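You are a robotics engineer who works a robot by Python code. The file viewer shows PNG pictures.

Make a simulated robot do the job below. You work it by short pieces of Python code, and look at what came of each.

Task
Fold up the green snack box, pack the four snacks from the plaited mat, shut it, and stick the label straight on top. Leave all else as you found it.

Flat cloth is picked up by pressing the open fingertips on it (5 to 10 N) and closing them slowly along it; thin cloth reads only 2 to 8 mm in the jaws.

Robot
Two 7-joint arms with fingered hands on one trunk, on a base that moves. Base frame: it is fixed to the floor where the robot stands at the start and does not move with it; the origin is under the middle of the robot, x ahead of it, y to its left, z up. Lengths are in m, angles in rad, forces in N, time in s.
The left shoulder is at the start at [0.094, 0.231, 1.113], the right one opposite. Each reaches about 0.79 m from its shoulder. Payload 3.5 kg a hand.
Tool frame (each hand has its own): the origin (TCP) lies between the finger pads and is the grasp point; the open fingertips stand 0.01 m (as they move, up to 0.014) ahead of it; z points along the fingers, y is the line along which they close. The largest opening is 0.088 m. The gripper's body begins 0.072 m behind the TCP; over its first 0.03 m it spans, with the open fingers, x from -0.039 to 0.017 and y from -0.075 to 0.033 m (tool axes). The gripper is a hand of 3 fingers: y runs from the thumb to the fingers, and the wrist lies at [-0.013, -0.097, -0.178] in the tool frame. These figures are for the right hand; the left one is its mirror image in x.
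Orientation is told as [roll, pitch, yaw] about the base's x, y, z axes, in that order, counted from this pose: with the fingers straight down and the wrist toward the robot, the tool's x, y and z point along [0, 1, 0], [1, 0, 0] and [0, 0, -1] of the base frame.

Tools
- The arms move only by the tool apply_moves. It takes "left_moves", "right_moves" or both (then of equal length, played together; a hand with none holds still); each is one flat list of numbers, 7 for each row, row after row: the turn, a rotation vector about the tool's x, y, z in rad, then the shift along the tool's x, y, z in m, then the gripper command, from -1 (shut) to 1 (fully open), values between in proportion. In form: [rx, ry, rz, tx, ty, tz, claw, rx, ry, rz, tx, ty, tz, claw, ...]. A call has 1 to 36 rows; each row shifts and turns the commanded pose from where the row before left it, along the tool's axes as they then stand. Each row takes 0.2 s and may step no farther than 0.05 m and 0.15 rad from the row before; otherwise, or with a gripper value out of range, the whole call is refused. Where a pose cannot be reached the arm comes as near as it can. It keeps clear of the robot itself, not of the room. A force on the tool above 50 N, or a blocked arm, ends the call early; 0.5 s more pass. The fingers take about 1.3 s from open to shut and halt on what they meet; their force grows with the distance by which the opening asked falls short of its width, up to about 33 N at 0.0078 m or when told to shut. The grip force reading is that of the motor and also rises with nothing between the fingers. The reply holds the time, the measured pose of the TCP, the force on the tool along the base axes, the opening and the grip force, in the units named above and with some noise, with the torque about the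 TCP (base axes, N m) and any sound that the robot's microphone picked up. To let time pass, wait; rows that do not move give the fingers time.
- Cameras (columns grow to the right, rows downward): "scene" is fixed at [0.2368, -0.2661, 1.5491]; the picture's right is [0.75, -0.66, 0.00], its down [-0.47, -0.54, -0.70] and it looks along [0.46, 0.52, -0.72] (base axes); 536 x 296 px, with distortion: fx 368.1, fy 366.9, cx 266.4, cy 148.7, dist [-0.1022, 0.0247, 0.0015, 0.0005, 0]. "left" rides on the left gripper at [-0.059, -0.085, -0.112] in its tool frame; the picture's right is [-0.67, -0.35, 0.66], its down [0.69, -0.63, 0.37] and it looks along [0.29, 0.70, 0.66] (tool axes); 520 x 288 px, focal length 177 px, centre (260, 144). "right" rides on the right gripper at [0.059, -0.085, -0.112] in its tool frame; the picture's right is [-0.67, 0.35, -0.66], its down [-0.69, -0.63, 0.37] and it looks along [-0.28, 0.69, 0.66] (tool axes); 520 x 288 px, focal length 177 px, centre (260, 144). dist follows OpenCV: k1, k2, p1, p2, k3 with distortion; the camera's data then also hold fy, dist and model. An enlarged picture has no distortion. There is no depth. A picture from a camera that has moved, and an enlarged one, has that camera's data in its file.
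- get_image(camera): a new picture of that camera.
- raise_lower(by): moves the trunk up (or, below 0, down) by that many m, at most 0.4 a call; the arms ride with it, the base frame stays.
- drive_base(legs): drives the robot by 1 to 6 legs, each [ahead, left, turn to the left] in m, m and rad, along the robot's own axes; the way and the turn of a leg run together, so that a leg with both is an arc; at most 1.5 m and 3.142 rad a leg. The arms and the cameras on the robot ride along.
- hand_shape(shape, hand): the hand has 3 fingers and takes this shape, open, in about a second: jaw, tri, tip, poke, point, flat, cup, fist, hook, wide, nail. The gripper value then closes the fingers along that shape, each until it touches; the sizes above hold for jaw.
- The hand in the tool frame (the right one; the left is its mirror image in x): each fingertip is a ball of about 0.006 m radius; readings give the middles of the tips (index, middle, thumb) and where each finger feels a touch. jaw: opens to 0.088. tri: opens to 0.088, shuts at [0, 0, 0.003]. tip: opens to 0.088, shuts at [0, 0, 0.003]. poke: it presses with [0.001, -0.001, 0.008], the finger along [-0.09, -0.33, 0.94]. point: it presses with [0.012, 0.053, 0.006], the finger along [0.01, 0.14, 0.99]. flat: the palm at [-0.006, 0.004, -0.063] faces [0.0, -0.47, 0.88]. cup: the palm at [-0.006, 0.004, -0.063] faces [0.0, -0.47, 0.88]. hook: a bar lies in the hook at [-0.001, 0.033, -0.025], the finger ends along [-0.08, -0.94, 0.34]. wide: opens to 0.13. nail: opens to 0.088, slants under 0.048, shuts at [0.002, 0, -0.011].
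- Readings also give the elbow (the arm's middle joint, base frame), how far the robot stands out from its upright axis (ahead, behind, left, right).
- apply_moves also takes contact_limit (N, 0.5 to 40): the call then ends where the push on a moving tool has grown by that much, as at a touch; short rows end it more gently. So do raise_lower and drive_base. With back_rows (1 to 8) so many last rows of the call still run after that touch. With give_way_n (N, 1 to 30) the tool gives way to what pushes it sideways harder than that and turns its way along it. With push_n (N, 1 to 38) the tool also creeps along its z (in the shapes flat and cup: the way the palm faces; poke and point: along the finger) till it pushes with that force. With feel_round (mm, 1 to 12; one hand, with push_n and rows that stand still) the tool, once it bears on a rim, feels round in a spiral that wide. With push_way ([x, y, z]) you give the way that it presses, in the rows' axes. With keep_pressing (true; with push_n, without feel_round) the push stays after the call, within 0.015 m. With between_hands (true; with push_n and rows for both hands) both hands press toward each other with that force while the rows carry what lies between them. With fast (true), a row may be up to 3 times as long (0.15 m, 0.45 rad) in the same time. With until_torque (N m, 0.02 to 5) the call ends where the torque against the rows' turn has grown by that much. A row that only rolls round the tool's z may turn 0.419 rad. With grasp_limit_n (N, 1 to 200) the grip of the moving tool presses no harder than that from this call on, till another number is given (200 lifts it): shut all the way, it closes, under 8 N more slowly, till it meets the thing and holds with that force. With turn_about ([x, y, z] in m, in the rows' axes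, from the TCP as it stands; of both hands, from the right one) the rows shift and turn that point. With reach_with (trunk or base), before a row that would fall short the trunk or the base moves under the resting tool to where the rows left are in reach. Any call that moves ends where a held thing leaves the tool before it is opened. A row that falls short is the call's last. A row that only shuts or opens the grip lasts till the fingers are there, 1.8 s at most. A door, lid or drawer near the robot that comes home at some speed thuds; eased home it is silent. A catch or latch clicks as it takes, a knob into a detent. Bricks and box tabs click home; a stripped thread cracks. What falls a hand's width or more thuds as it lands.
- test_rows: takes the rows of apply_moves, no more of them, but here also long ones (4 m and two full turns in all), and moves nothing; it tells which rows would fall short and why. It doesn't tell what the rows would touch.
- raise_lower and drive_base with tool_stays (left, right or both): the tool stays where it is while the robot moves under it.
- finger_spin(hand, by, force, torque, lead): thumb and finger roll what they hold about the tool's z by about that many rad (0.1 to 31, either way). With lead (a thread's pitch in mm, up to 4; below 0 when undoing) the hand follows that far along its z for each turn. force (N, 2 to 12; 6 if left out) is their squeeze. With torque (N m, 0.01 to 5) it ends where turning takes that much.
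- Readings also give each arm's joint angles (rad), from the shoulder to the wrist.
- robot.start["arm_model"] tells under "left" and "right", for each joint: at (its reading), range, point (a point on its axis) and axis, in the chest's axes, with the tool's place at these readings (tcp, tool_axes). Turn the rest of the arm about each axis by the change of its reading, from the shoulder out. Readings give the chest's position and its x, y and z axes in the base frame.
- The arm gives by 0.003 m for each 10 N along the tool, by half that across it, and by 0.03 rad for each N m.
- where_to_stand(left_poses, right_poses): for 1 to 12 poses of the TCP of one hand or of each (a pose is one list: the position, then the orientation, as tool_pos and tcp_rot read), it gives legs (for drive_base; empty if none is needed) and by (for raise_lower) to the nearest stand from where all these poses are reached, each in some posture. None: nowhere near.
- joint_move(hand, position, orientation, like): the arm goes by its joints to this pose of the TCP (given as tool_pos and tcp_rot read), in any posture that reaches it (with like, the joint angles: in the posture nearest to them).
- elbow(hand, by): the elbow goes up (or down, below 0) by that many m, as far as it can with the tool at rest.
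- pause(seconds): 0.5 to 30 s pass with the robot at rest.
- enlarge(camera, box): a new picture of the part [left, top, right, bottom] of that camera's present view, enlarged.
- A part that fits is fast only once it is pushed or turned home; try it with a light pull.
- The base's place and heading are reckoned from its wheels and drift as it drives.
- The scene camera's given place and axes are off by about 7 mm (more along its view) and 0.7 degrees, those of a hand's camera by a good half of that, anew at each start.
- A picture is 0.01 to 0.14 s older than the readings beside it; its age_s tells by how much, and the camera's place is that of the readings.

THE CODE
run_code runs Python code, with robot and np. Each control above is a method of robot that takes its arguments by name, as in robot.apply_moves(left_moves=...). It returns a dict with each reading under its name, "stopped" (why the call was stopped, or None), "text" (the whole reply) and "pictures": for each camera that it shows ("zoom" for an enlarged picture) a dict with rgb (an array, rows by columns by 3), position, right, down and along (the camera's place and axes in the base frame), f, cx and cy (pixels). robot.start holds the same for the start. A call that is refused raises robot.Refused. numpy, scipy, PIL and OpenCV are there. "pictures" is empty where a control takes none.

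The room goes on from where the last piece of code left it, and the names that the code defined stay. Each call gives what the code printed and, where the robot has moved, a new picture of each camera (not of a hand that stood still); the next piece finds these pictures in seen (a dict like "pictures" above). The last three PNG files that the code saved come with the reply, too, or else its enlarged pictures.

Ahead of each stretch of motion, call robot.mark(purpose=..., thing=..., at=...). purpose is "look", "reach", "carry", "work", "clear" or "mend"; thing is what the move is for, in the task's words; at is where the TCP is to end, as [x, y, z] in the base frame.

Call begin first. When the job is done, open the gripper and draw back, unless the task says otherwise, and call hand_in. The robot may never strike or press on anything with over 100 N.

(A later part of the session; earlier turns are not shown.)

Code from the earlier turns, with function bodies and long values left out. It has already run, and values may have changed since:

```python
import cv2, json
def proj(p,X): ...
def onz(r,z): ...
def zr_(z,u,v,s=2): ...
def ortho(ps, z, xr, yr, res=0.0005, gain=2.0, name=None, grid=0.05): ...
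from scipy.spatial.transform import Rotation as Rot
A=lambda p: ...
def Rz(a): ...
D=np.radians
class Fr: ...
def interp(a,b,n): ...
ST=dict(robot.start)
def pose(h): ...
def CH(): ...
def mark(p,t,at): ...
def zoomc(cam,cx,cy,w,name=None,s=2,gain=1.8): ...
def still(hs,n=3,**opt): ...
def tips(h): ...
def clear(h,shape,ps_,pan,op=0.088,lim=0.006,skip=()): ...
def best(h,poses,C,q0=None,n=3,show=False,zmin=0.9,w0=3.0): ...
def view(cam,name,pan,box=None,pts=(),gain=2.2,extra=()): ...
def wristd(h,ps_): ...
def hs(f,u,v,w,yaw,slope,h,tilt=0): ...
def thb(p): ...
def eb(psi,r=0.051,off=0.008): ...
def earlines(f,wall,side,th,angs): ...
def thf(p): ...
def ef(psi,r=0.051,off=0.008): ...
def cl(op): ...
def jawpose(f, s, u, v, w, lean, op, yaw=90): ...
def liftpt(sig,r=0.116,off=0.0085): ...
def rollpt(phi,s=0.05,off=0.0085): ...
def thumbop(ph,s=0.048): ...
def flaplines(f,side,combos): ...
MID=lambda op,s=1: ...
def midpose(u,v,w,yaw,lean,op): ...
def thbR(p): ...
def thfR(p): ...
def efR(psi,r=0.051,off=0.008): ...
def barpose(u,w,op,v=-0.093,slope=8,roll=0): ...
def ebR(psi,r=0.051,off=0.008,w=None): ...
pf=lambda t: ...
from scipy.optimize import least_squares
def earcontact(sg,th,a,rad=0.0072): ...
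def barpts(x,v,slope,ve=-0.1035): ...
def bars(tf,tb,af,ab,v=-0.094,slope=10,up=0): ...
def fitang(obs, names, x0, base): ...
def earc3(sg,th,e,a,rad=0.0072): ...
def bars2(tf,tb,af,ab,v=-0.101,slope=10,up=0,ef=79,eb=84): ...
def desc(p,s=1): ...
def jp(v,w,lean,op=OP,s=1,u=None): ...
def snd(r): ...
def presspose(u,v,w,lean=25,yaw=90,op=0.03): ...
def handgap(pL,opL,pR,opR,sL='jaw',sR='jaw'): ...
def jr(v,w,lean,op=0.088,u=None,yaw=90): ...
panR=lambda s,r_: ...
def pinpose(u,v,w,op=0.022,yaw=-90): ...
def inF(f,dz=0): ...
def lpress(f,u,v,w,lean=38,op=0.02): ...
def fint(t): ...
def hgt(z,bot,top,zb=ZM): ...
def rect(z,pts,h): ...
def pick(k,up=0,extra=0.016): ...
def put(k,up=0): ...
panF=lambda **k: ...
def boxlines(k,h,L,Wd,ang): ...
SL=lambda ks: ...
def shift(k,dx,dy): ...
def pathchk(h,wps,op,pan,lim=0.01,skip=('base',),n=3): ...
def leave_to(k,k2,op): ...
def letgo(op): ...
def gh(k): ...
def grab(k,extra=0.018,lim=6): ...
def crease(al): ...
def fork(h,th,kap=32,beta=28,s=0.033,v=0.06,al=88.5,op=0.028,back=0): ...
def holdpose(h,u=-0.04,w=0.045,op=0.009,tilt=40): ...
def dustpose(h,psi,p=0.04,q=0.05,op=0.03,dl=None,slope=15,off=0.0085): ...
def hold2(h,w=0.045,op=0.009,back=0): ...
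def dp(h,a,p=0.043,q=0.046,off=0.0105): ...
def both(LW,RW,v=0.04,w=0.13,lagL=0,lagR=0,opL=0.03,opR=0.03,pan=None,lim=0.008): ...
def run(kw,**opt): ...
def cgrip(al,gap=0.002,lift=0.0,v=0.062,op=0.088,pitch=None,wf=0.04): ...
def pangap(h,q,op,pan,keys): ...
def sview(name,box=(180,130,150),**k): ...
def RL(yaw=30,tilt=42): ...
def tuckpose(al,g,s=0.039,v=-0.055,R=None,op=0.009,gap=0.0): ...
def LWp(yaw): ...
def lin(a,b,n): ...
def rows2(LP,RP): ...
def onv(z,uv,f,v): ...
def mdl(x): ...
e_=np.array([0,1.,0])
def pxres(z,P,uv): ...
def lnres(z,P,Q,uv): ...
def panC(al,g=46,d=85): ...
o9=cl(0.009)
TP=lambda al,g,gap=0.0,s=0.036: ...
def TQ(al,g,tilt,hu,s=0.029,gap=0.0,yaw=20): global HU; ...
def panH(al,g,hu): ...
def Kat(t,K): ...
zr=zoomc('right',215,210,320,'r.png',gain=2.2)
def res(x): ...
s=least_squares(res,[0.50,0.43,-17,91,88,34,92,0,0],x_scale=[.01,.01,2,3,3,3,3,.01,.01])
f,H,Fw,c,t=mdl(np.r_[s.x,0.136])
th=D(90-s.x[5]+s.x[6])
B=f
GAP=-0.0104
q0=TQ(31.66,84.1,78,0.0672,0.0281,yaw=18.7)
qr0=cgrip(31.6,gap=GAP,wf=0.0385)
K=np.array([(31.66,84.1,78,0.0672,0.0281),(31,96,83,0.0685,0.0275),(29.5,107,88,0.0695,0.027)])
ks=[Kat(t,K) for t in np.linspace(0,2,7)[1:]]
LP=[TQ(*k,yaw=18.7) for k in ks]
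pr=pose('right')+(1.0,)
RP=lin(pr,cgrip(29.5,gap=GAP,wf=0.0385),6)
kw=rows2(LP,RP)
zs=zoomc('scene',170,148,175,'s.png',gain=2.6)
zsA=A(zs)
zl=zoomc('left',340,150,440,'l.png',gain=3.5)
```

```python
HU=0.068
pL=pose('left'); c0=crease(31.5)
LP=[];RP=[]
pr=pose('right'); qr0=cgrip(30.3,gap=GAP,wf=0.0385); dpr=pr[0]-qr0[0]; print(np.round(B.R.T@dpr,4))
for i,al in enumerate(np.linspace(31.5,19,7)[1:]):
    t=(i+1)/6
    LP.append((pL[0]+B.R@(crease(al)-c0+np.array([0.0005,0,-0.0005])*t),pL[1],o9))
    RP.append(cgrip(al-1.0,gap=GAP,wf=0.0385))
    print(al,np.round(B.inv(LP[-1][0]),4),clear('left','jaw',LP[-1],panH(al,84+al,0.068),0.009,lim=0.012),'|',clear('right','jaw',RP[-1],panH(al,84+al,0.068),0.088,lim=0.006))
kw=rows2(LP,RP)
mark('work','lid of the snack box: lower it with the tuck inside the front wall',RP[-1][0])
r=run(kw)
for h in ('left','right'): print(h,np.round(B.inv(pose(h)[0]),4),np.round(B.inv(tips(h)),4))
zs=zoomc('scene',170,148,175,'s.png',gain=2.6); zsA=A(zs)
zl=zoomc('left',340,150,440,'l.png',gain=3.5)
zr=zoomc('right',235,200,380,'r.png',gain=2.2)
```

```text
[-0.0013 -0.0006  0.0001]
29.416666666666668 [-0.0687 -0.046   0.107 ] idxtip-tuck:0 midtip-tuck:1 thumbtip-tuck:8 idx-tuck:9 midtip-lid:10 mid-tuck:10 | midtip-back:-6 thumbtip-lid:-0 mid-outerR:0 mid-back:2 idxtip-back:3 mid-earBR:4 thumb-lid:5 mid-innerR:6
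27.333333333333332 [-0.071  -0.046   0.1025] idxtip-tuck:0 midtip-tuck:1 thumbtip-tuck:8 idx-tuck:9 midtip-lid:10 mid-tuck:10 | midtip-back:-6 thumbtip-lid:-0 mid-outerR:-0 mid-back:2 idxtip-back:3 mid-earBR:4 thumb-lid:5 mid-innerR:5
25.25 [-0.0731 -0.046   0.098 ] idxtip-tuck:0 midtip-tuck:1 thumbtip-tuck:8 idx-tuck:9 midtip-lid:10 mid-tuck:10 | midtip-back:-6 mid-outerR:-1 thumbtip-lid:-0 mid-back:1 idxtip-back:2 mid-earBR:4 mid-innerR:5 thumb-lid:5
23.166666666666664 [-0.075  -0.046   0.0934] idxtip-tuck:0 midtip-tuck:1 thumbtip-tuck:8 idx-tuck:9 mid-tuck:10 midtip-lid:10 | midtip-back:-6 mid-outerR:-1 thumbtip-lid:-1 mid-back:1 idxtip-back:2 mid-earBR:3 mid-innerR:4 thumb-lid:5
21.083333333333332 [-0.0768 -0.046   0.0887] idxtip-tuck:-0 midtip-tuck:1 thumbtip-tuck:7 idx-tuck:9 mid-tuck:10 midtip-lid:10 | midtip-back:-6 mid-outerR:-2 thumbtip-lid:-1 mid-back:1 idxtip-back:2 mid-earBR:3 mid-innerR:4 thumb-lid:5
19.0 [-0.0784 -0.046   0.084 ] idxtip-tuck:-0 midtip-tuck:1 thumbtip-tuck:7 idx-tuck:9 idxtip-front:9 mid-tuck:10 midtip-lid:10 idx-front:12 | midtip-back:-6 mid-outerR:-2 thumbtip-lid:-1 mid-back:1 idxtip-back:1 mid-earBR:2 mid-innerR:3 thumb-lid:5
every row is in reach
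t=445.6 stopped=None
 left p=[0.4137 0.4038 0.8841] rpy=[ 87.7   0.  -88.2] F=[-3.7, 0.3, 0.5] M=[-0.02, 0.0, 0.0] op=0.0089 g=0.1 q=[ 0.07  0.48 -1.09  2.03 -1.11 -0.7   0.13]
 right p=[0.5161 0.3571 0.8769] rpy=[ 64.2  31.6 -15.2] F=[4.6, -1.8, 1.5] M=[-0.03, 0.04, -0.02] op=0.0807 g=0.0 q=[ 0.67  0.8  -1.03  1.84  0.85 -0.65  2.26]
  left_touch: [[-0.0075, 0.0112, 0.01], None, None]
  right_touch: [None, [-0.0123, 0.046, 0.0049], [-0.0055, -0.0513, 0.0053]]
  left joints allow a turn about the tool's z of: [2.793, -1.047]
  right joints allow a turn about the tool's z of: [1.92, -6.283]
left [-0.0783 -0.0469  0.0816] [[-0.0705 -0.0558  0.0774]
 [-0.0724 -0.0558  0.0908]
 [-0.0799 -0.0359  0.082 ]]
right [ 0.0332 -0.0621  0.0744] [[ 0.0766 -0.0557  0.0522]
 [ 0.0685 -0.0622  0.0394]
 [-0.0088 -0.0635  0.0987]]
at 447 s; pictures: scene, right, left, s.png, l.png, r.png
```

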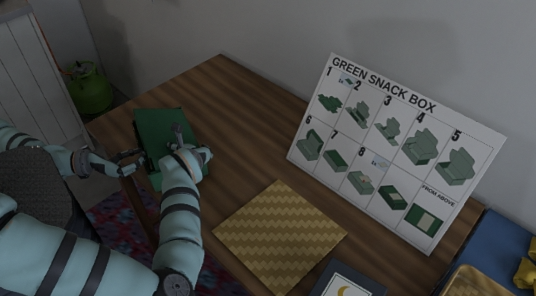

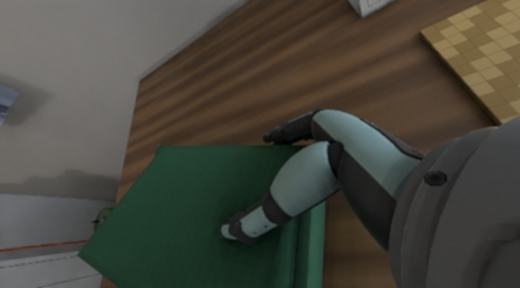

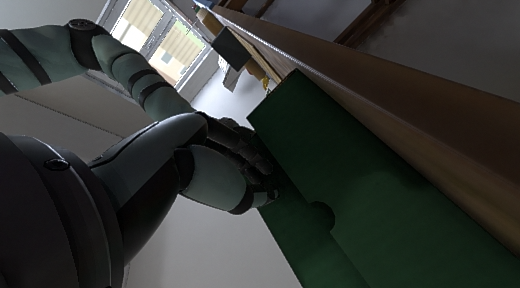

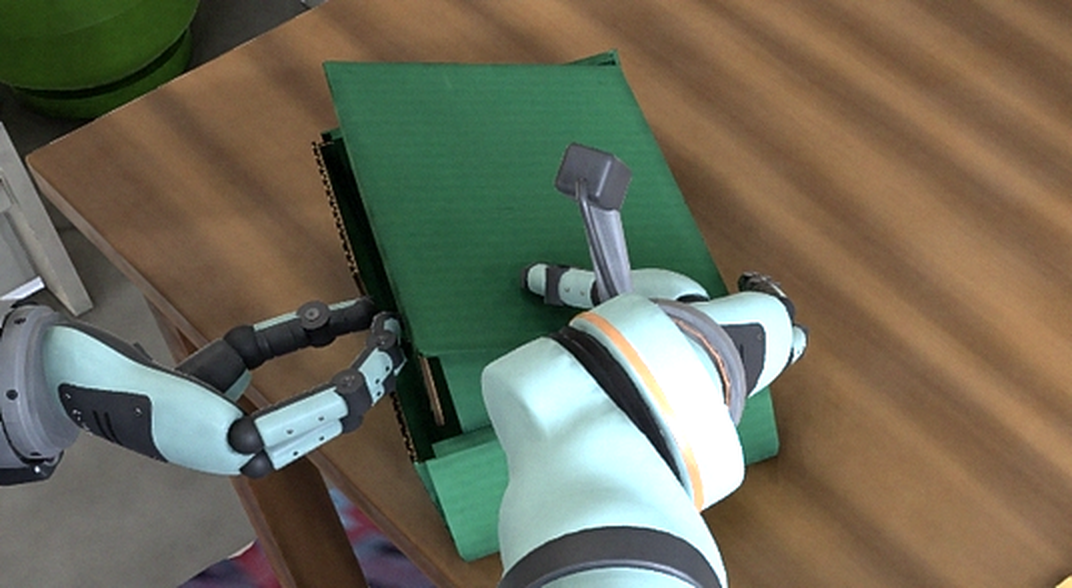

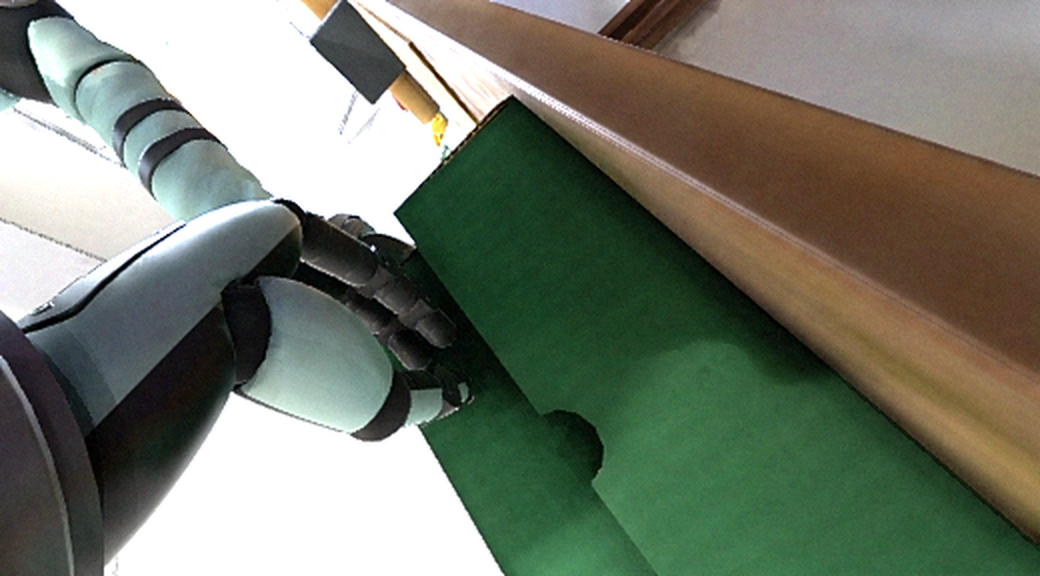

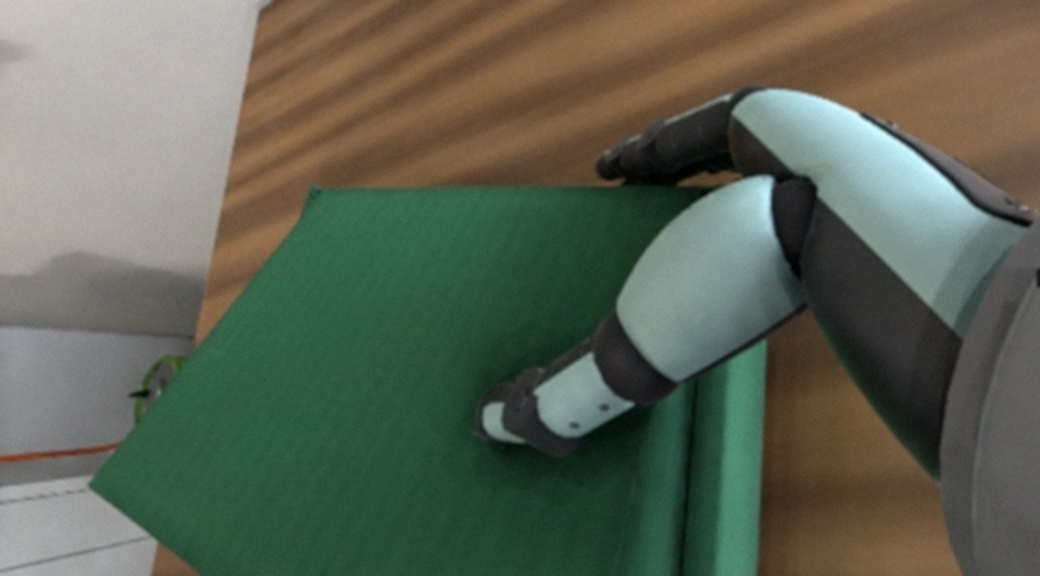

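```python
pL=pose('left'); LP=[];RP=[]
als=[17.5,16,14,11.5,9,6.5,4,2,0.5]
for i,al in enumerate(als):
    t=min(1,(i+1)/6); d=np.interp(i,[0,1,2,3,5,8],[0.003,0.010,0.020,0.030,0.042,0.048])
    LP.append((pL[0]+B.R@np.array([-d,0,d*0.35]),pL[1],o9))
    RP.append(cgrip(al,gap=GAP-0.001+0.005*(i+1)/9,wf=0.0385,pitch=np.interp(al,[0,19],[30,26.5])))
    print(al,np.round(B.inv(RP[-1][0]+RP[-1][1]@[0,-0.05,0.001]),4),clear('right','jaw',RP[-1],panH(al,88+al,0.068),0.088,lim=0.006))
kw=rows2(LP,RP)
```

```text
17.5 [-0.011  -0.062   0.0973] midtip-back:-6 mid-outerR:-2 mid-back:1 thumbtip-lid:1 idxtip-back:1 mid-earBR:2 mid-innerR:3
16 [-0.0119 -0.062   0.0953] midtip-back:-5 mid-outerR:-2 thumbtip-lid:1 idxtip-back:1 mid-back:1 mid-earBR:2 mid-innerR:3
14 [-0.0132 -0.062   0.0925] midtip-back:-5 mid-outerR:-2 thumbtip-lid:1 idxtip-back:1 mid-back:2 mid-earBR:2 mid-innerR:3
11.5 [-0.0148 -0.062   0.089 ] midtip-back:-4 mid-outerR:-2 thumbtip-lid:1 idxtip-back:1 mid-earBR:2 mid-back:2 mid-innerR:3 mid-lid:6
9 [-0.0162 -0.062   0.0854] midtip-back:-4 mid-outerR:-2 thumbtip-lid:1 idxtip-back:1 mid-earBR:2 mid-back:2 mid-innerR:3 mid-lid:6
6.5 [-0.0175 -0.062   0.0818] midtip-back:-3 mid-outerR:-3 thumbtip-lid:1 idxtip-back:2 mid-earBR:2 mid-back:2 mid-innerR:2 mid-lid:5
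4 [-0.0186 -0.062   0.0781] mid-outerR:-3 midtip-back:-3 thumbtip-lid:1 mid-earBR:1 mid-back:1 idxtip-back:2 mid-innerR:2 mid-lid:5
2 [-0.0193 -0.062   0.0751] mid-outerR:-3 midtip-back:-2 thumbtip-lid:1 mid-earBR:1 mid-back:1 idxtip-back:2 mid-innerR:2 mid-lid:5
0.5 [-0.0196 -0.062   0.0728] mid-outerR:-3 midtip-back:-2 thumbtip-lid:1 mid-earBR:1 mid-back:1 mid-innerR:2 idxtip-back:2 mid-lid:5
every row is in reach
at 449 s; pictures: scene
```

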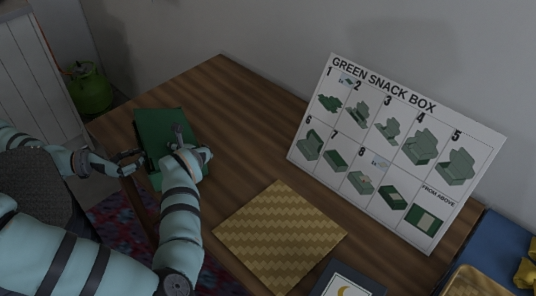

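```python
mark('work','lid of the snack box: press it shut',RP[-1][0])
r=run(kw)
for h in ('left','right'): print(h,np.round(B.inv(pose(h)[0]),4),np.round(B.inv(tips(h)),4))
zs=zoomc('scene',170,148,175,'s.png',gain=2.6); zsA=A(zs)
zl=zoomc('left',340,150,440,'l.png',gain=3.5)
zr=zoomc('right',235,200,380,'r.png',gain=2.2)
```

```text
t=451.5 stopped=None
 left p=[0.3685 0.4201 0.9032] rpy=[ 87.7  -0.1 -88.1] F=[-0.5, -0.2, -0.1] M=[0.03, 0.03, 0.02] op=0.0088 g=0.1 q=[-0.03  0.55 -1.15  2.17 -1.14 -0.75  0.1 ]
 right p=[0.514  0.3604 0.862 ] rpy=[ 60.7  15.1 -14.8] F=[0.9, -0.6, 3.1] M=[0.03, 0.09, 0.03] op=0.0775 g=0.1 q=[ 0.53  0.71 -0.96  1.86  0.47 -0.67  2.21]
  right_touch: [None, None, [-0.0045, -0.0481, 0.006]]
  left joints allow a turn about the tool's z of: [3.142, -0.524]
  right joints allow a turn about the tool's z of: [1.222, -5.76]
left [-0.1263 -0.0444  0.1007] [[-0.1184 -0.0532  0.0965]
 [-0.1203 -0.0532  0.1099]
 [-0.1279 -0.0333  0.1011]]
right [ 0.0302 -0.0596  0.0595] [[ 0.078  -0.0525  0.0503]
 [ 0.0759 -0.0595  0.0368]
 [-0.0142 -0.0605  0.0709]]
at 453 s; pictures: scene, right, left, s.png, l.png, r.png
```

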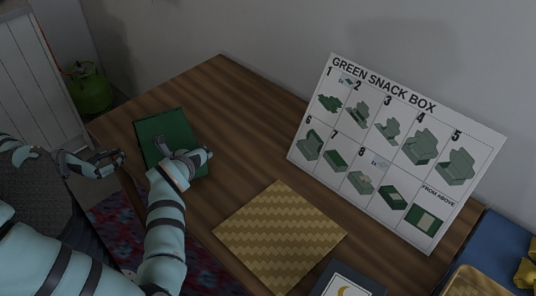

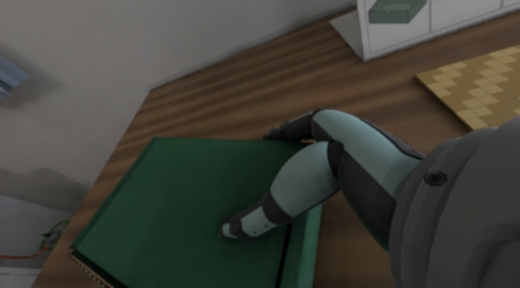

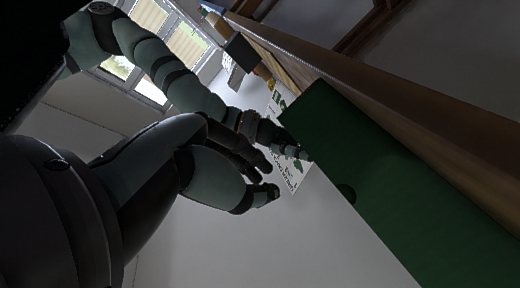

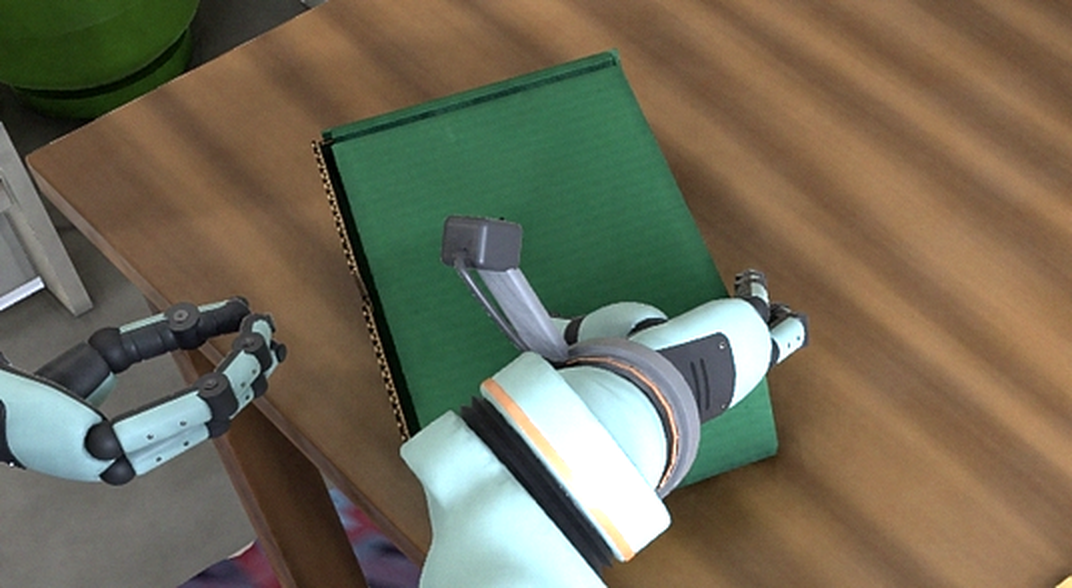

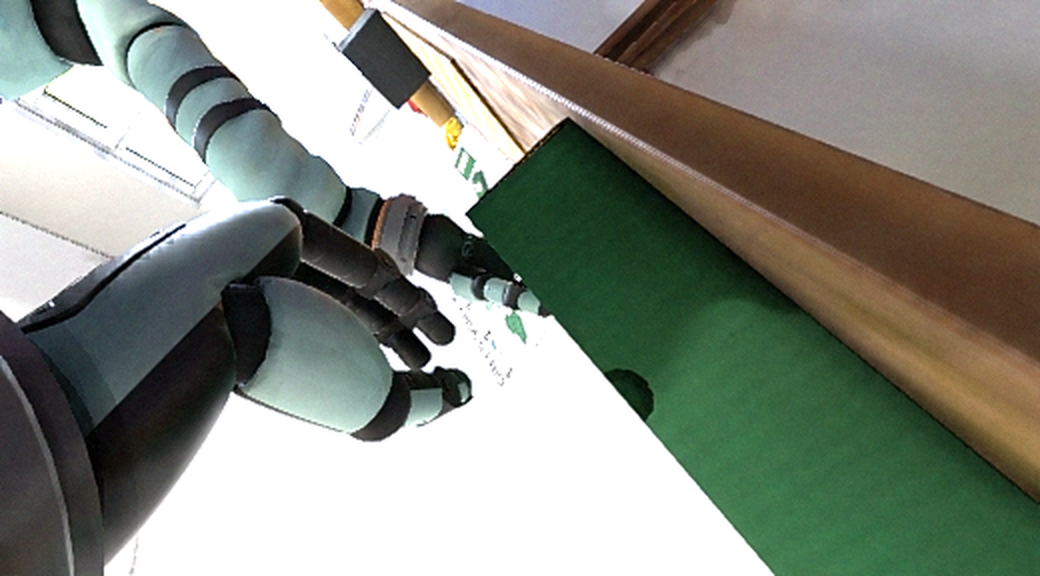

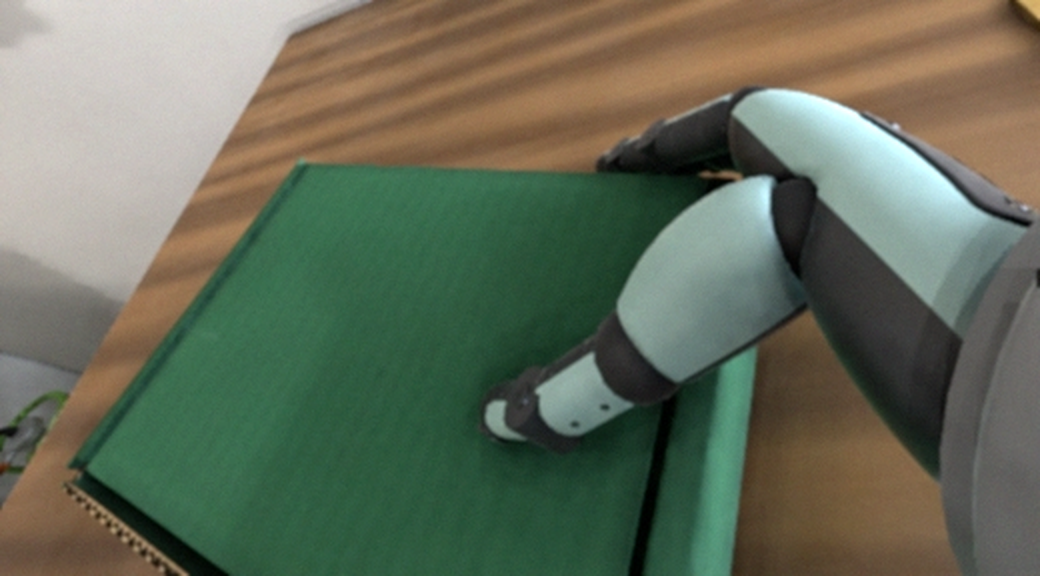

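```python
z1=zoomc('scene',350,272,110,'s.png',gain=1.8)
z2=zoomc('scene',400,190,130,'s2.png',gain=1.6)
P=proj(robot.get_image(camera='left')['pictures']['left'],np.array([0.47,-0.18,0.877]))[0]; print(P)
z3=zoomc('left',P[0],P[1],87,'l.png',gain=1.2)
```

```text
[220.9828  47.6932]
at 456 s; pictures: s.png, s2.png, l.png
```

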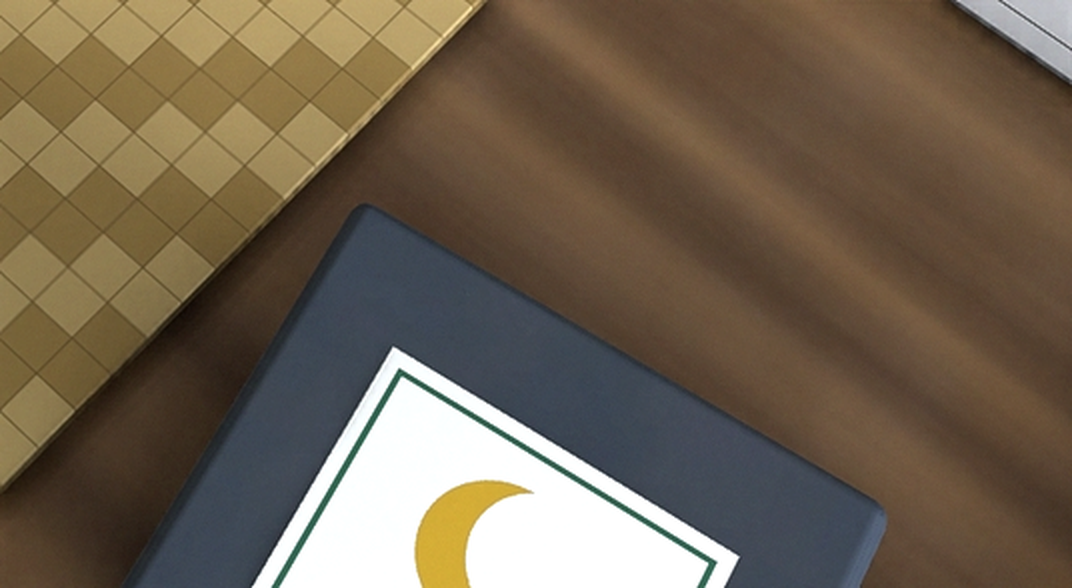

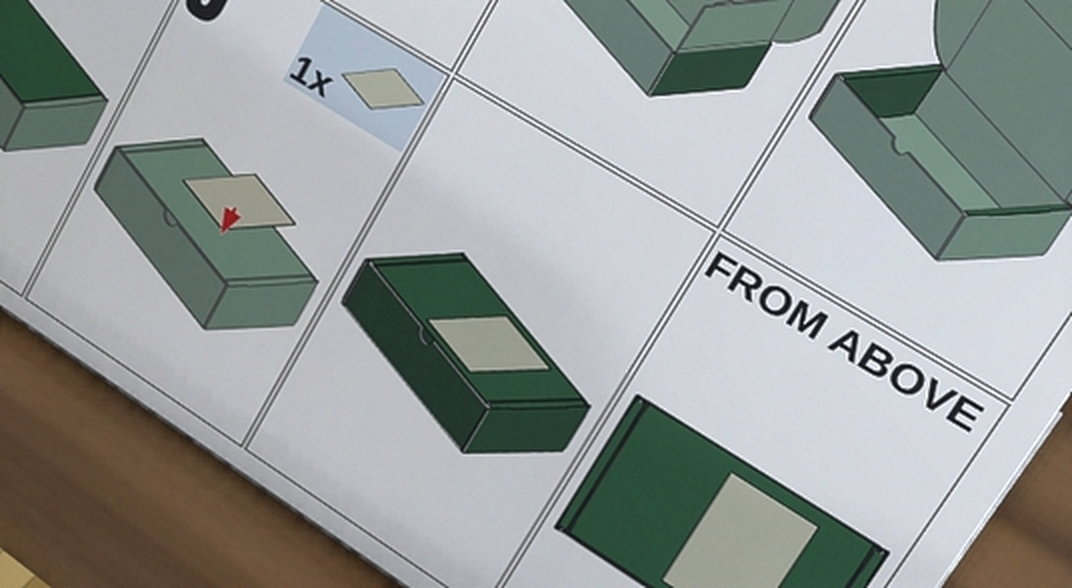

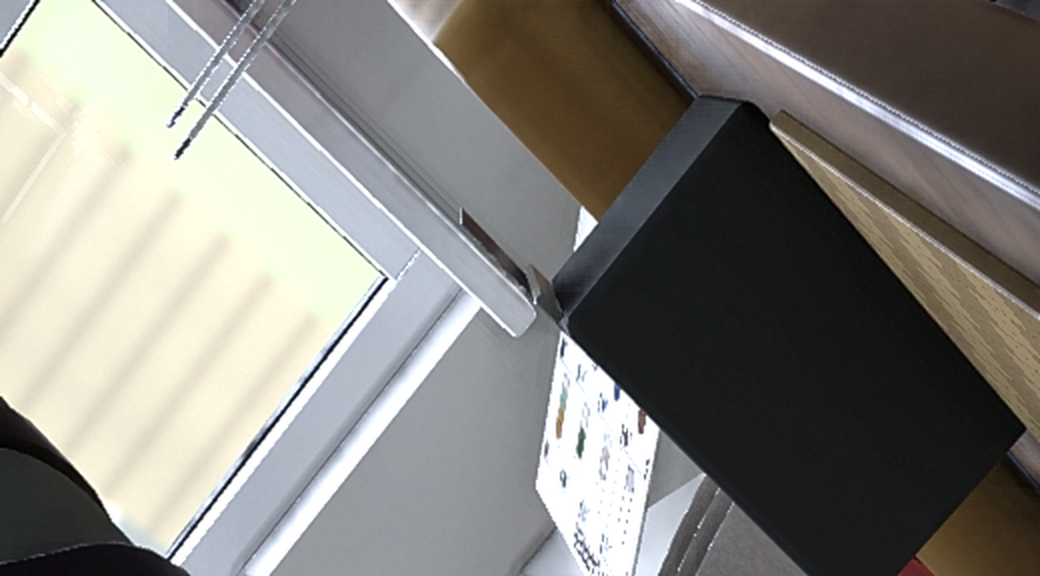

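```python
pr=pose('right')
mark('work','lid of the snack box: press it home',pr[0]-[0,0,0.003])
r=still(['right'],6,push_n=8,push_way=list(map(float,pr[1].T@[0,0,-1.])))
print(np.round(B.inv(tips('right')),4))
zl=zoomc('left',340,150,440,'l.png',gain=3.5)
zr=zoomc('right',235,200,380,'r.png',gain=2.2)
```

```text
t=458.2 stopped=None
 left p=[0.3686 0.4198 0.9031] rpy=[ 87.8   0.  -88.1] F=[-0.3, 0.6, -0.4] M=[0.01, -0.02, 0.02] op=0.0088 g=0.0 q=[-0.03  0.55 -1.15  2.17 -1.14 -0.75  0.1 ]
 right p=[0.5134 0.3599 0.8579] rpy=[ 60.7  15.1 -14.8] F=[1.7, -2.5, 5.3] M=[-0.03, 0.17, 0.04] op=0.0776 g=0.1 q=[ 0.52  0.7  -0.96  1.84  0.47 -0.65  2.2 ]
  left_mean force: [-0.2, 0.15, -0.24]
  right_mean force: [0.79, -1.29, 3.94]
  right_touch: [None, [-0.0091, 0.0311, -0.0536], [-0.0021, -0.0495, 0.0047]]
  right joints allow a turn about the tool's z of: [1.222, -5.76]
[[ 0.0775 -0.0531  0.0462]
 [ 0.0767 -0.0601  0.0321]
 [-0.0148 -0.0597  0.0684]]
at 459 s; pictures: scene, right, l.png, r.png
```

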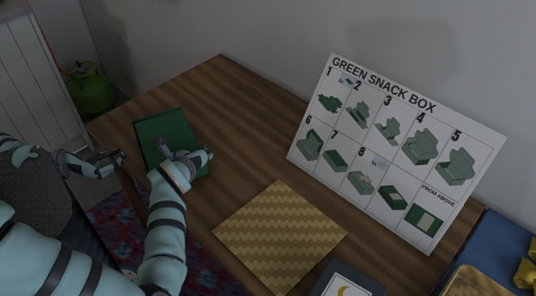

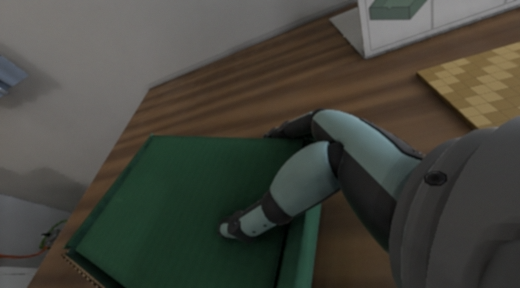

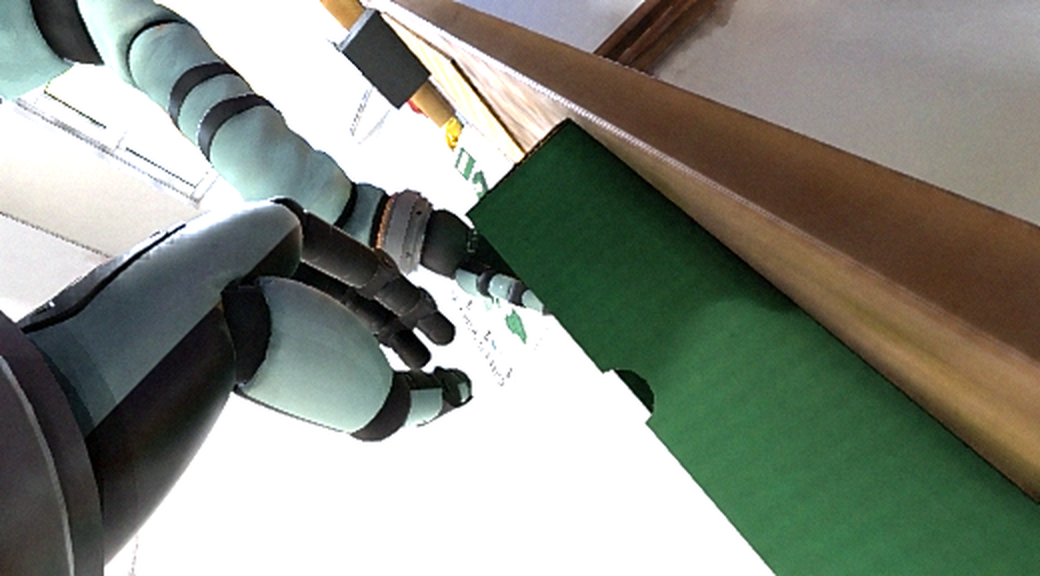

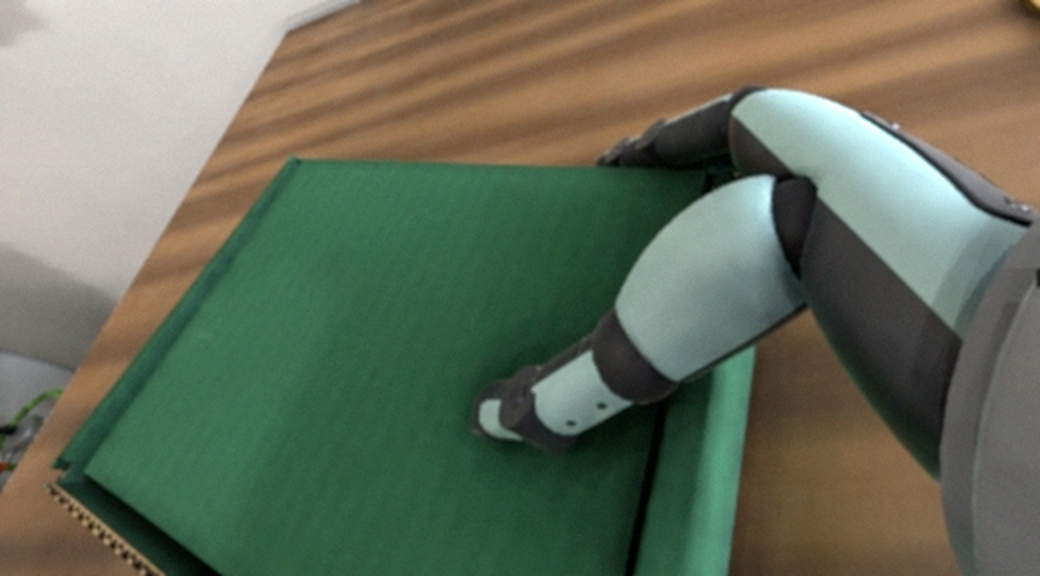

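```python
pr=pose('right'); 
RP=[(pr[0]+B.R@np.array(d),pr[1],1.0) for d in ((0.0005,0,0.004),(0.002,-0.001,0.010),(0.005,-0.003,0.022),(0.008,-0.008,0.038),(0.008,-0.016,0.055))]
kw=rows2(None,RP)
mark('clear','snack box',RP[-1][0])
r=run(kw)
zs=zoomc('scene',170,148,175,'s.png',gain=2.6); zsA=A(zs)
zl=zoomc('left',340,150,440,'l.png',gain=3.5)
zr=zoomc('right',235,200,380,'r.png',gain=2.2)
```

```text
every row is in reach
t=462.5 stopped=None
 left p=[0.3691 0.4186 0.9035] rpy=[ 87.8   0.  -88.1] F=[-0.2, 0.3, -0.3] M=[-0.01, 0.01, 0.0] op=0.0088 g=0.1 q=[-0.03  0.55 -1.15  2.17 -1.14 -0.75  0.09]
 right p=[0.5165 0.3423 0.9125] rpy=[ 60.4  14.9 -15. ] F=[-0.6, 0.0, 0.1] M=[-0.03, 0.04, -0.01] op=0.0881 g=0.0 q=[ 0.58  0.82 -0.91  2.    0.61 -0.76  2.23]
  right joints allow a turn about the tool's z of: [1.047, -5.934]
at 463 s; pictures: scene, right, s.png, l.png, r.png
```

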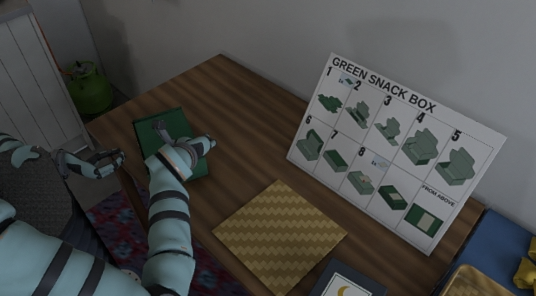

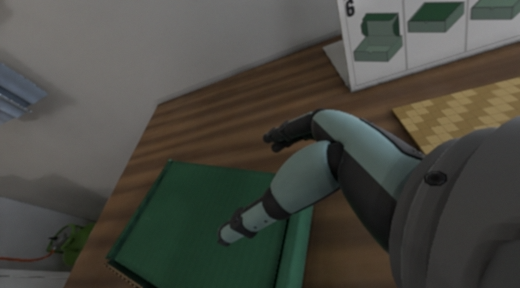

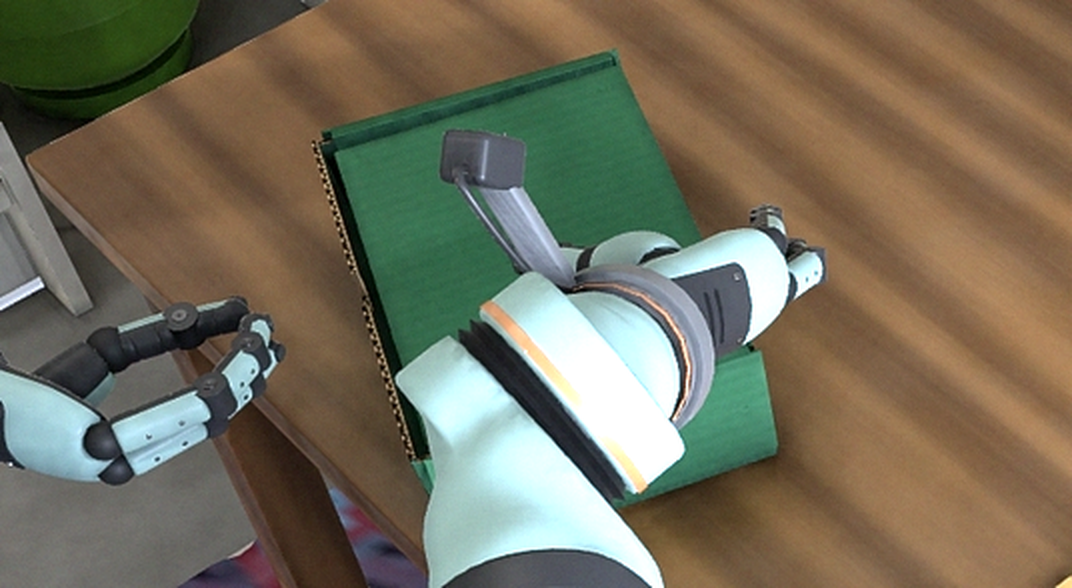

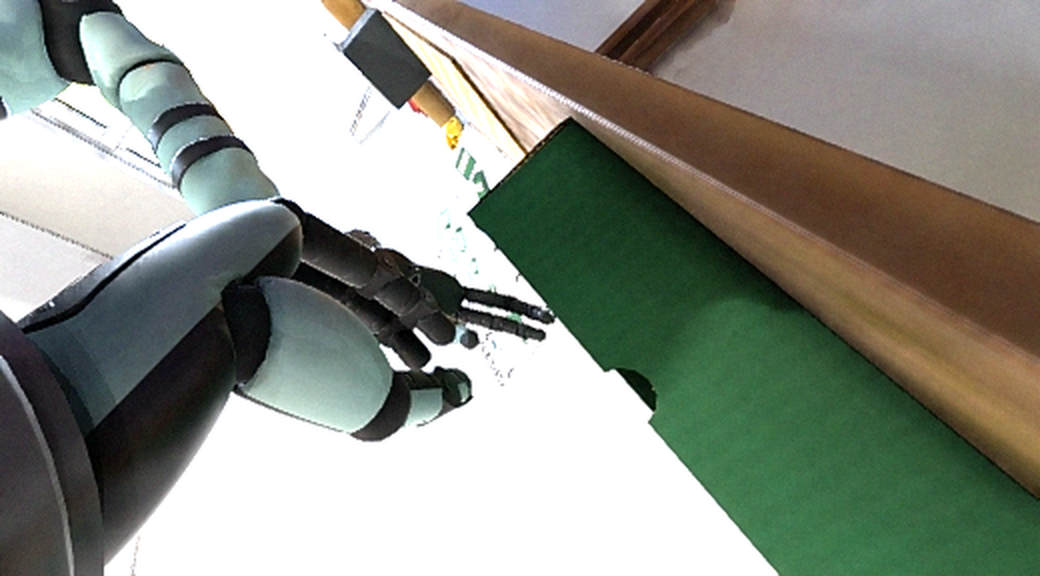

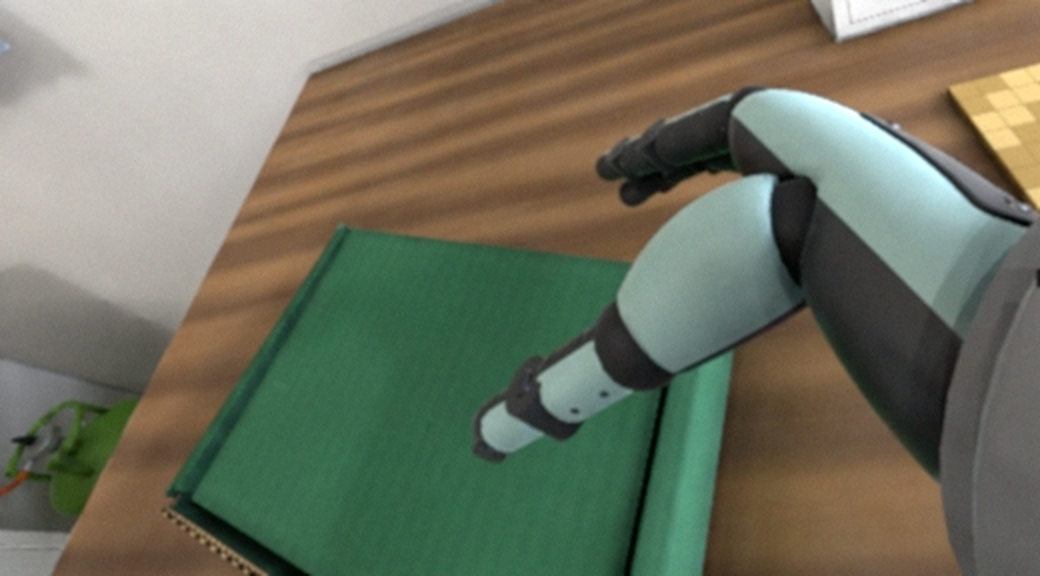

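```python
zi=zoomc('scene',427,222,90,'s2.png',gain=1.6)
pic=robot.get_image(camera='left')['pictures']['left']
P=proj(pic,np.array([0.45,-0.16,0.877]))[0]; print(P)
z3=zoomc('left',P[0],P[1]+3,44,'l.png',gain=1.0)
for k in ST:
    if 'stand' in k or 'base' in k or 'chest' in k or 'elbow' in k: print(k,ST[k])
```

```text
[217.9612  44.4826]
left_elbow [0.0948, 0.7823, 0.939]
right_elbow [0.2346, -0.0258, 1.0254]
stands out [0.515, 0.245, 0.445, 0.499]
chest position [0.0562, 0.4074, 1.2112]
chest axes [[0.9958, -0.0473, -0.0781], [0.0475, 0.9989, 0.0004], [0.078, -0.0041, 0.9969]]
at 463 s; pictures: s2.png, l.png
```

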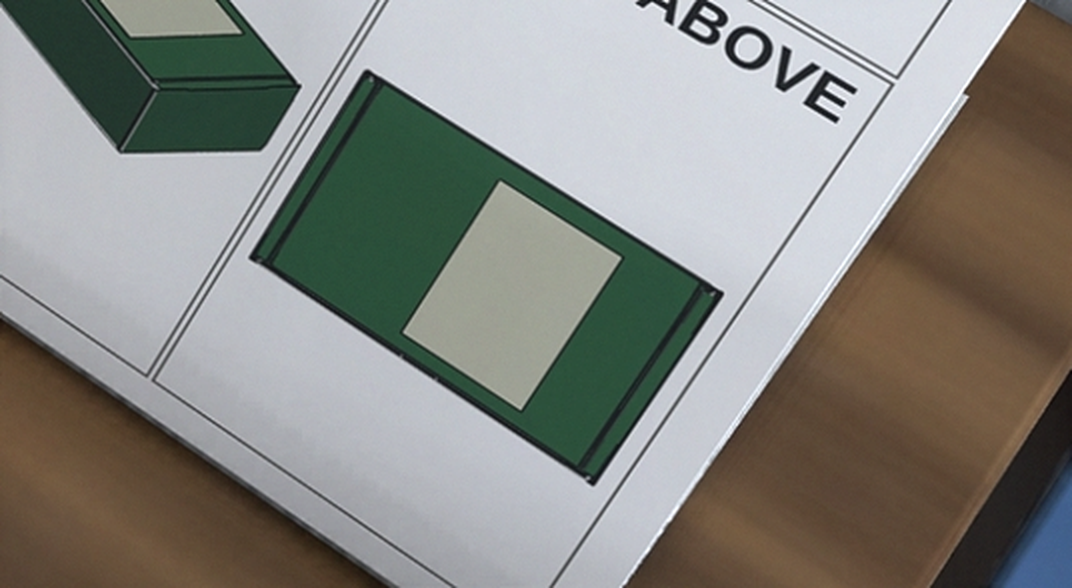

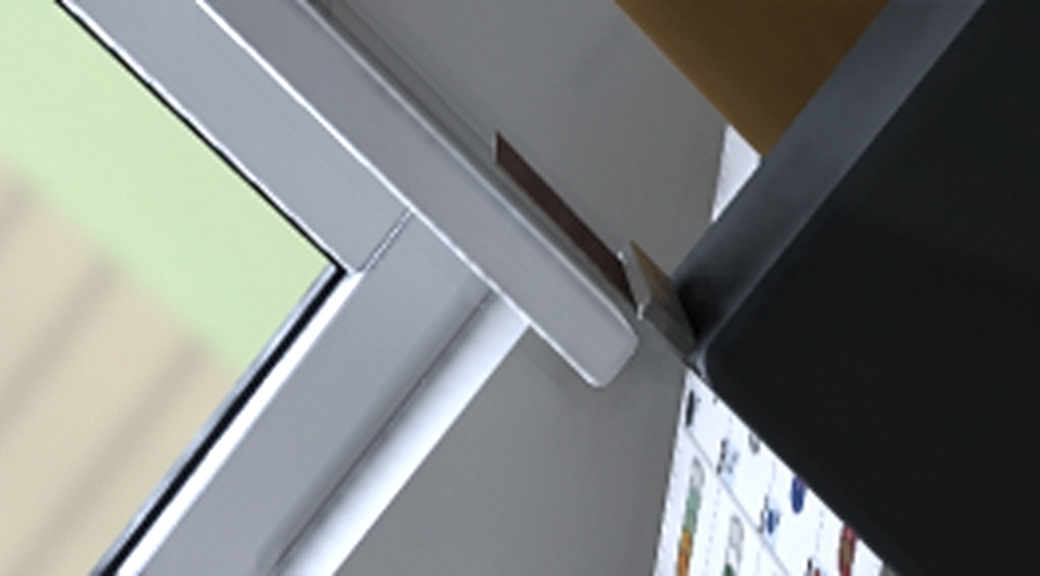

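```python
Hm=cv2.getPerspectiveTransform(np.float32([(368,70),(723,294),(593,485),(250,258)]),np.float32([(0.073,0.1098),(0.073,-0.1098),(-0.073,-0.1098),(-0.073,0.1098)]))
print(np.round(cv2.perspectiveTransform(np.float32([[(500,180),(623,258),(522,411),(402,332)]]),Hm)[0],4))
# label frame from the scene camera
z1A=A(z1)
for zz in (0.873,0.877):
    Q=[onz(zr_(z1A,*q),zz) for q in((393,347),(739,557),(254,585))]; print(np.round(Q,4),np.linalg.norm(Q[1]-Q[0]),np.degrees(np.arctan2(*(Q[0]-Q[2])[1::-1])),np.degrees(np.arctan2(*(Q[0]-Q[1])[1::-1]))-90)
Q=[onz(zr_(z1A,*q),0.874) for q in((393,347),(739,557),(254,585))]
Lc=(Q[0]+Q[1])/2+[-0.005,-0.003,0]
Lf=Fr(Lc[0],Lc[1],13.5,0.0)
for nm,uv,v in (('tip near',(496,162),0.0385),('tip far',(498,133),-0.0385),('plate near',(640,316),0.045),('plate far',(630,243),-0.045),('block top front near',(703,368),0.06),('block top front far',(672,275),-0.06)):
    print(nm,np.round(onv(z3,uv,Lf,v),4))
print(Lc, np.round(z3['position'],3))
```

```text
[[ 0.0586  0.0184]
 [ 0.0586 -0.0574]
 [-0.0584 -0.0579]
 [-0.0584  0.0181]]
[[ 0.5494 -0.1225  0.873 ]
 [ 0.5678 -0.1983  0.873 ]
 [ 0.4904 -0.1368  0.873 ]] 0.07797135426674912 13.674200113114551 13.682342547913137
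[[ 0.5476 -0.1234  0.877 ]
 [ 0.5659 -0.1987  0.877 ]
 [ 0.4889 -0.1376  0.877 ]] 0.07750874405790559 13.674200113114546 13.682342547913038
tip near [-0.1096  0.0385  0.8746]
tip far [-0.1085 -0.0385  0.8743]
plate near [-0.0845  0.045   0.8754]
plate far [-0.0846 -0.045   0.8721]
block top front near [-0.0756  0.06    0.8738]
block top front far [-0.076  -0.06    0.8715]
[ 0.5531 -0.1635  0.874 ] [0.251 0.502 0.849]
at 463 s; pictures: none, as the robot has not moved
```

```python
def RT(yaw,pitch=0,flip=False):
    z=np.array([np.cos(D(pitch)),0,-np.sin(D(pitch))]); y=np.array([-np.sin(D(pitch)),0,-np.cos(D(pitch))])
    if flip: y=-y
    return Rz(D(yaw))@np.stack([np.cross(y,z),y,z],1)
ZL=0.8745
def LG(u,dz=0,pitch=0,dy=0,flip=False): return (Lf.p(u,0,ZL+dz),RT(13.6+dy,pitch,flip))
C=CH(); q0=np.array(ST['right_joint angles'])
for flip in (False,True):
    ps=[pose('right'),(np.array([0.45,0.1,0.98]),interp(pose('right'),LG(-0.17,flip=flip),2)[0][1]),LG(-0.17,0.01,flip=flip),LG(-0.105,flip=flip),LG(-0.17,0.04,flip=flip),(np.array([0.42,0.1,0.95]),RT(0,10,flip)),(B.p(-0.05,-0.02,0.085),RT(B.yaw,10,flip))]
    print(flip,np.degrees(Rot.from_matrix(pose('right')[1].T@ps[2][1]).magnitude()),[round(wristd('right',p),3) for p in ps]); best('right',ps,C,q0=q0,show=True)
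```

```text
False 112.48339093957779 [np.float64(0.379), np.float64(0.311), np.float64(0.493), np.float64(0.504), np.float64(0.478), np.float64(0.236), np.float64(0.428)]
unreachable 5.0
True 108.2495887742715 [np.float64(0.379), np.float64(0.32), np.float64(0.634), np.float64(0.646), np.float64(0.613), np.float64(0.384), np.float64(0.531)]
unreachable 2.0
at 463 s; pictures: none, as the robot has not moved
```

```python
for dy in (0,15,30):
    ps=[pose('right'),(np.array([0.47,0.08,0.95]),interp(pose('right'),LG(-0.17,dy=dy),2)[0][1]),LG(-0.17,0.01,dy=dy),LG(-0.105,dy=dy),LG(-0.15,0.03,dy=dy),(np.array([0.48,0.1,0.92]),RT(dy,5)),(B.p(-0.05,-0.02,0.085),RT(B.yaw+dy,10))]
    print(dy,np.degrees(Rot.from_matrix(pose('right')[1].T@ps[2][1]).magnitude()),[round(float(wristd('right',p)),3) for p in ps]); best('right',ps,C,q0=q0,show=True)
```

```text
0 112.48339093957779 [0.379, 0.352, 0.493, 0.504, 0.484, 0.3, 0.428]
cost 9.1
right [ 0.54  0.77 -0.85  1.97  0.67 -0.79  2.14] [ 0.23 -0.02  1.01] 0.54
right [-0.22  0.87  0.05  2.09  1.35 -0.74  2.14] [ 0.02 -0.06  1.02] 0.43
right [-0.37  0.87  0.45  1.44  2.07 -1.02  2.26] [-0.02 -0.07  1.04] 0.72
right [-0.22  1.02  0.15  1.36  2.13 -0.78  2.22] [ 0.03 -0.09  1.06] 0.55
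right [-0.46  1.21  0.15  1.47  2.46 -0.65  2.03] [-0.   -0.11  1.12] 0.4
right [ 0.74  1.38 -1.35  2.32  2.83  1.2   1.34] [ 0.2  -0.12  1.16] 0.03
right [ 1.    0.1  -1.45  1.73  2.38  2.46  0.97] [0.33 0.19 1.03] 0.41
15 102.67313729820006 [0.379, 0.366, 0.533, 0.544, 0.525, 0.314, 0.395]
cost 9.5
right [ 0.54  0.77 -0.85  1.97  0.67 -0.79  2.14] [ 0.23 -0.02  1.01] 0.54
right [-0.17  0.93  0.05  2.02  1.59 -0.84  1.97] [ 0.04 -0.08  1.03] 0.49
right [-0.26  0.99  0.35  1.18  2.39 -1.31  2.02] [ 0.02 -0.09  1.06] 0.47
right [-0.06  1.02  0.15  1.1   2.37 -1.19  2.01] [ 0.07 -0.1   1.05] 0.49
right [-0.29  1.17  0.15  1.23  2.59 -1.12  1.93] [ 0.03 -0.11  1.1 ] 0.27
right [ 0.89  1.51 -1.55  2.27  2.86  0.77  1.45] [ 0.19 -0.12  1.21] 0.01
right [ 0.94  0.22 -1.45  1.89  2.47  2.21  0.92] [0.33 0.15 1.02] 0.4
30 93.82592630940631 [0.379, 0.382, 0.573, 0.585, 0.566, 0.339, 0.369]
cost 11.7
right [ 0.54  0.77 -0.85  1.97  0.67 -0.79  2.14] [ 0.23 -0.02  1.01] 0.54
right [-0.11  0.96  0.05  1.95  1.78 -0.99  1.85] [ 0.06 -0.08  1.04] 0.56
right [-0.01  1.    0.35  0.85  2.47 -1.78  1.95] [ 0.08 -0.09  1.05] 0.4
right [ 0.22  0.97  0.25  0.71  2.36 -1.73  1.93] [ 0.14 -0.09  1.05] 0.51
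right [-0.02  1.12  0.15  0.91  2.62 -1.63  1.92] [ 0.08 -0.11  1.08] 0.24
right [ 0.97  1.57 -1.65  2.17  2.85  0.35  1.53] [ 0.18 -0.12  1.23] 0.02
right [ 0.91  0.36 -1.45  2.01  2.61  1.91  0.89] [0.32 0.11 1.02] 0.25
at 463 s; pictures: none, as the robot has not moved
```

```python
z=A(zoomc('scene',100,150,330,'s.png',gain=2.2))
bx=np.array(ST.get('base position',[0,0,0])) if 'base position' in ST else None
print([k for k in ST]); 
o=ortho([A(robot.get_image(camera='scene')['pictures']['scene'])],0.0,(-0.4,1.3),(0.0,1.7),res=0.002,gain=2.4,name='o.png',grid=0.2)
```

```text
['stopped', 'text', 'time', 'left_tool_pos', 'left_tcp_rot', 'left_contact_force', 'left_moment', 'left_opening', 'left_gripper_force', 'left_shape', 'left_fingertips', 'left_joint angles', 'left_elbow', 'right_tool_pos', 'right_tcp_rot', 'right_contact_force', 'right_moment', 'right_opening', 'right_gripper_force', 'right_shape', 'right_fingertips', 'right_joint angles', 'right_elbow', 'trunk travel left (down, up)', 'robot x, y, heading', 'stands out', 'chest position', 'chest axes', 'pictures', 'arm_model', "left joints allow a turn about the tool's z of", "right joints allow a turn about the tool's z of", 'left_mean force', 'left_touch', 'right_mean force', 'right_touch', 'right_still pressing with', 'stopped in row 5 (left hand)', 'stopped in row 4 (left hand)', 'left_still pressing with', 'stopped in row 8 (right hand)', 'stopped in row 3 (right hand)', 'heard', 'stopped in row 6 (left hand)', 'stopped in row 4 (right hand)', 'stopped in row 5 (right hand)', 'stopped in row 6 (right hand)']
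at 463 s; pictures: s.png, o.png
```

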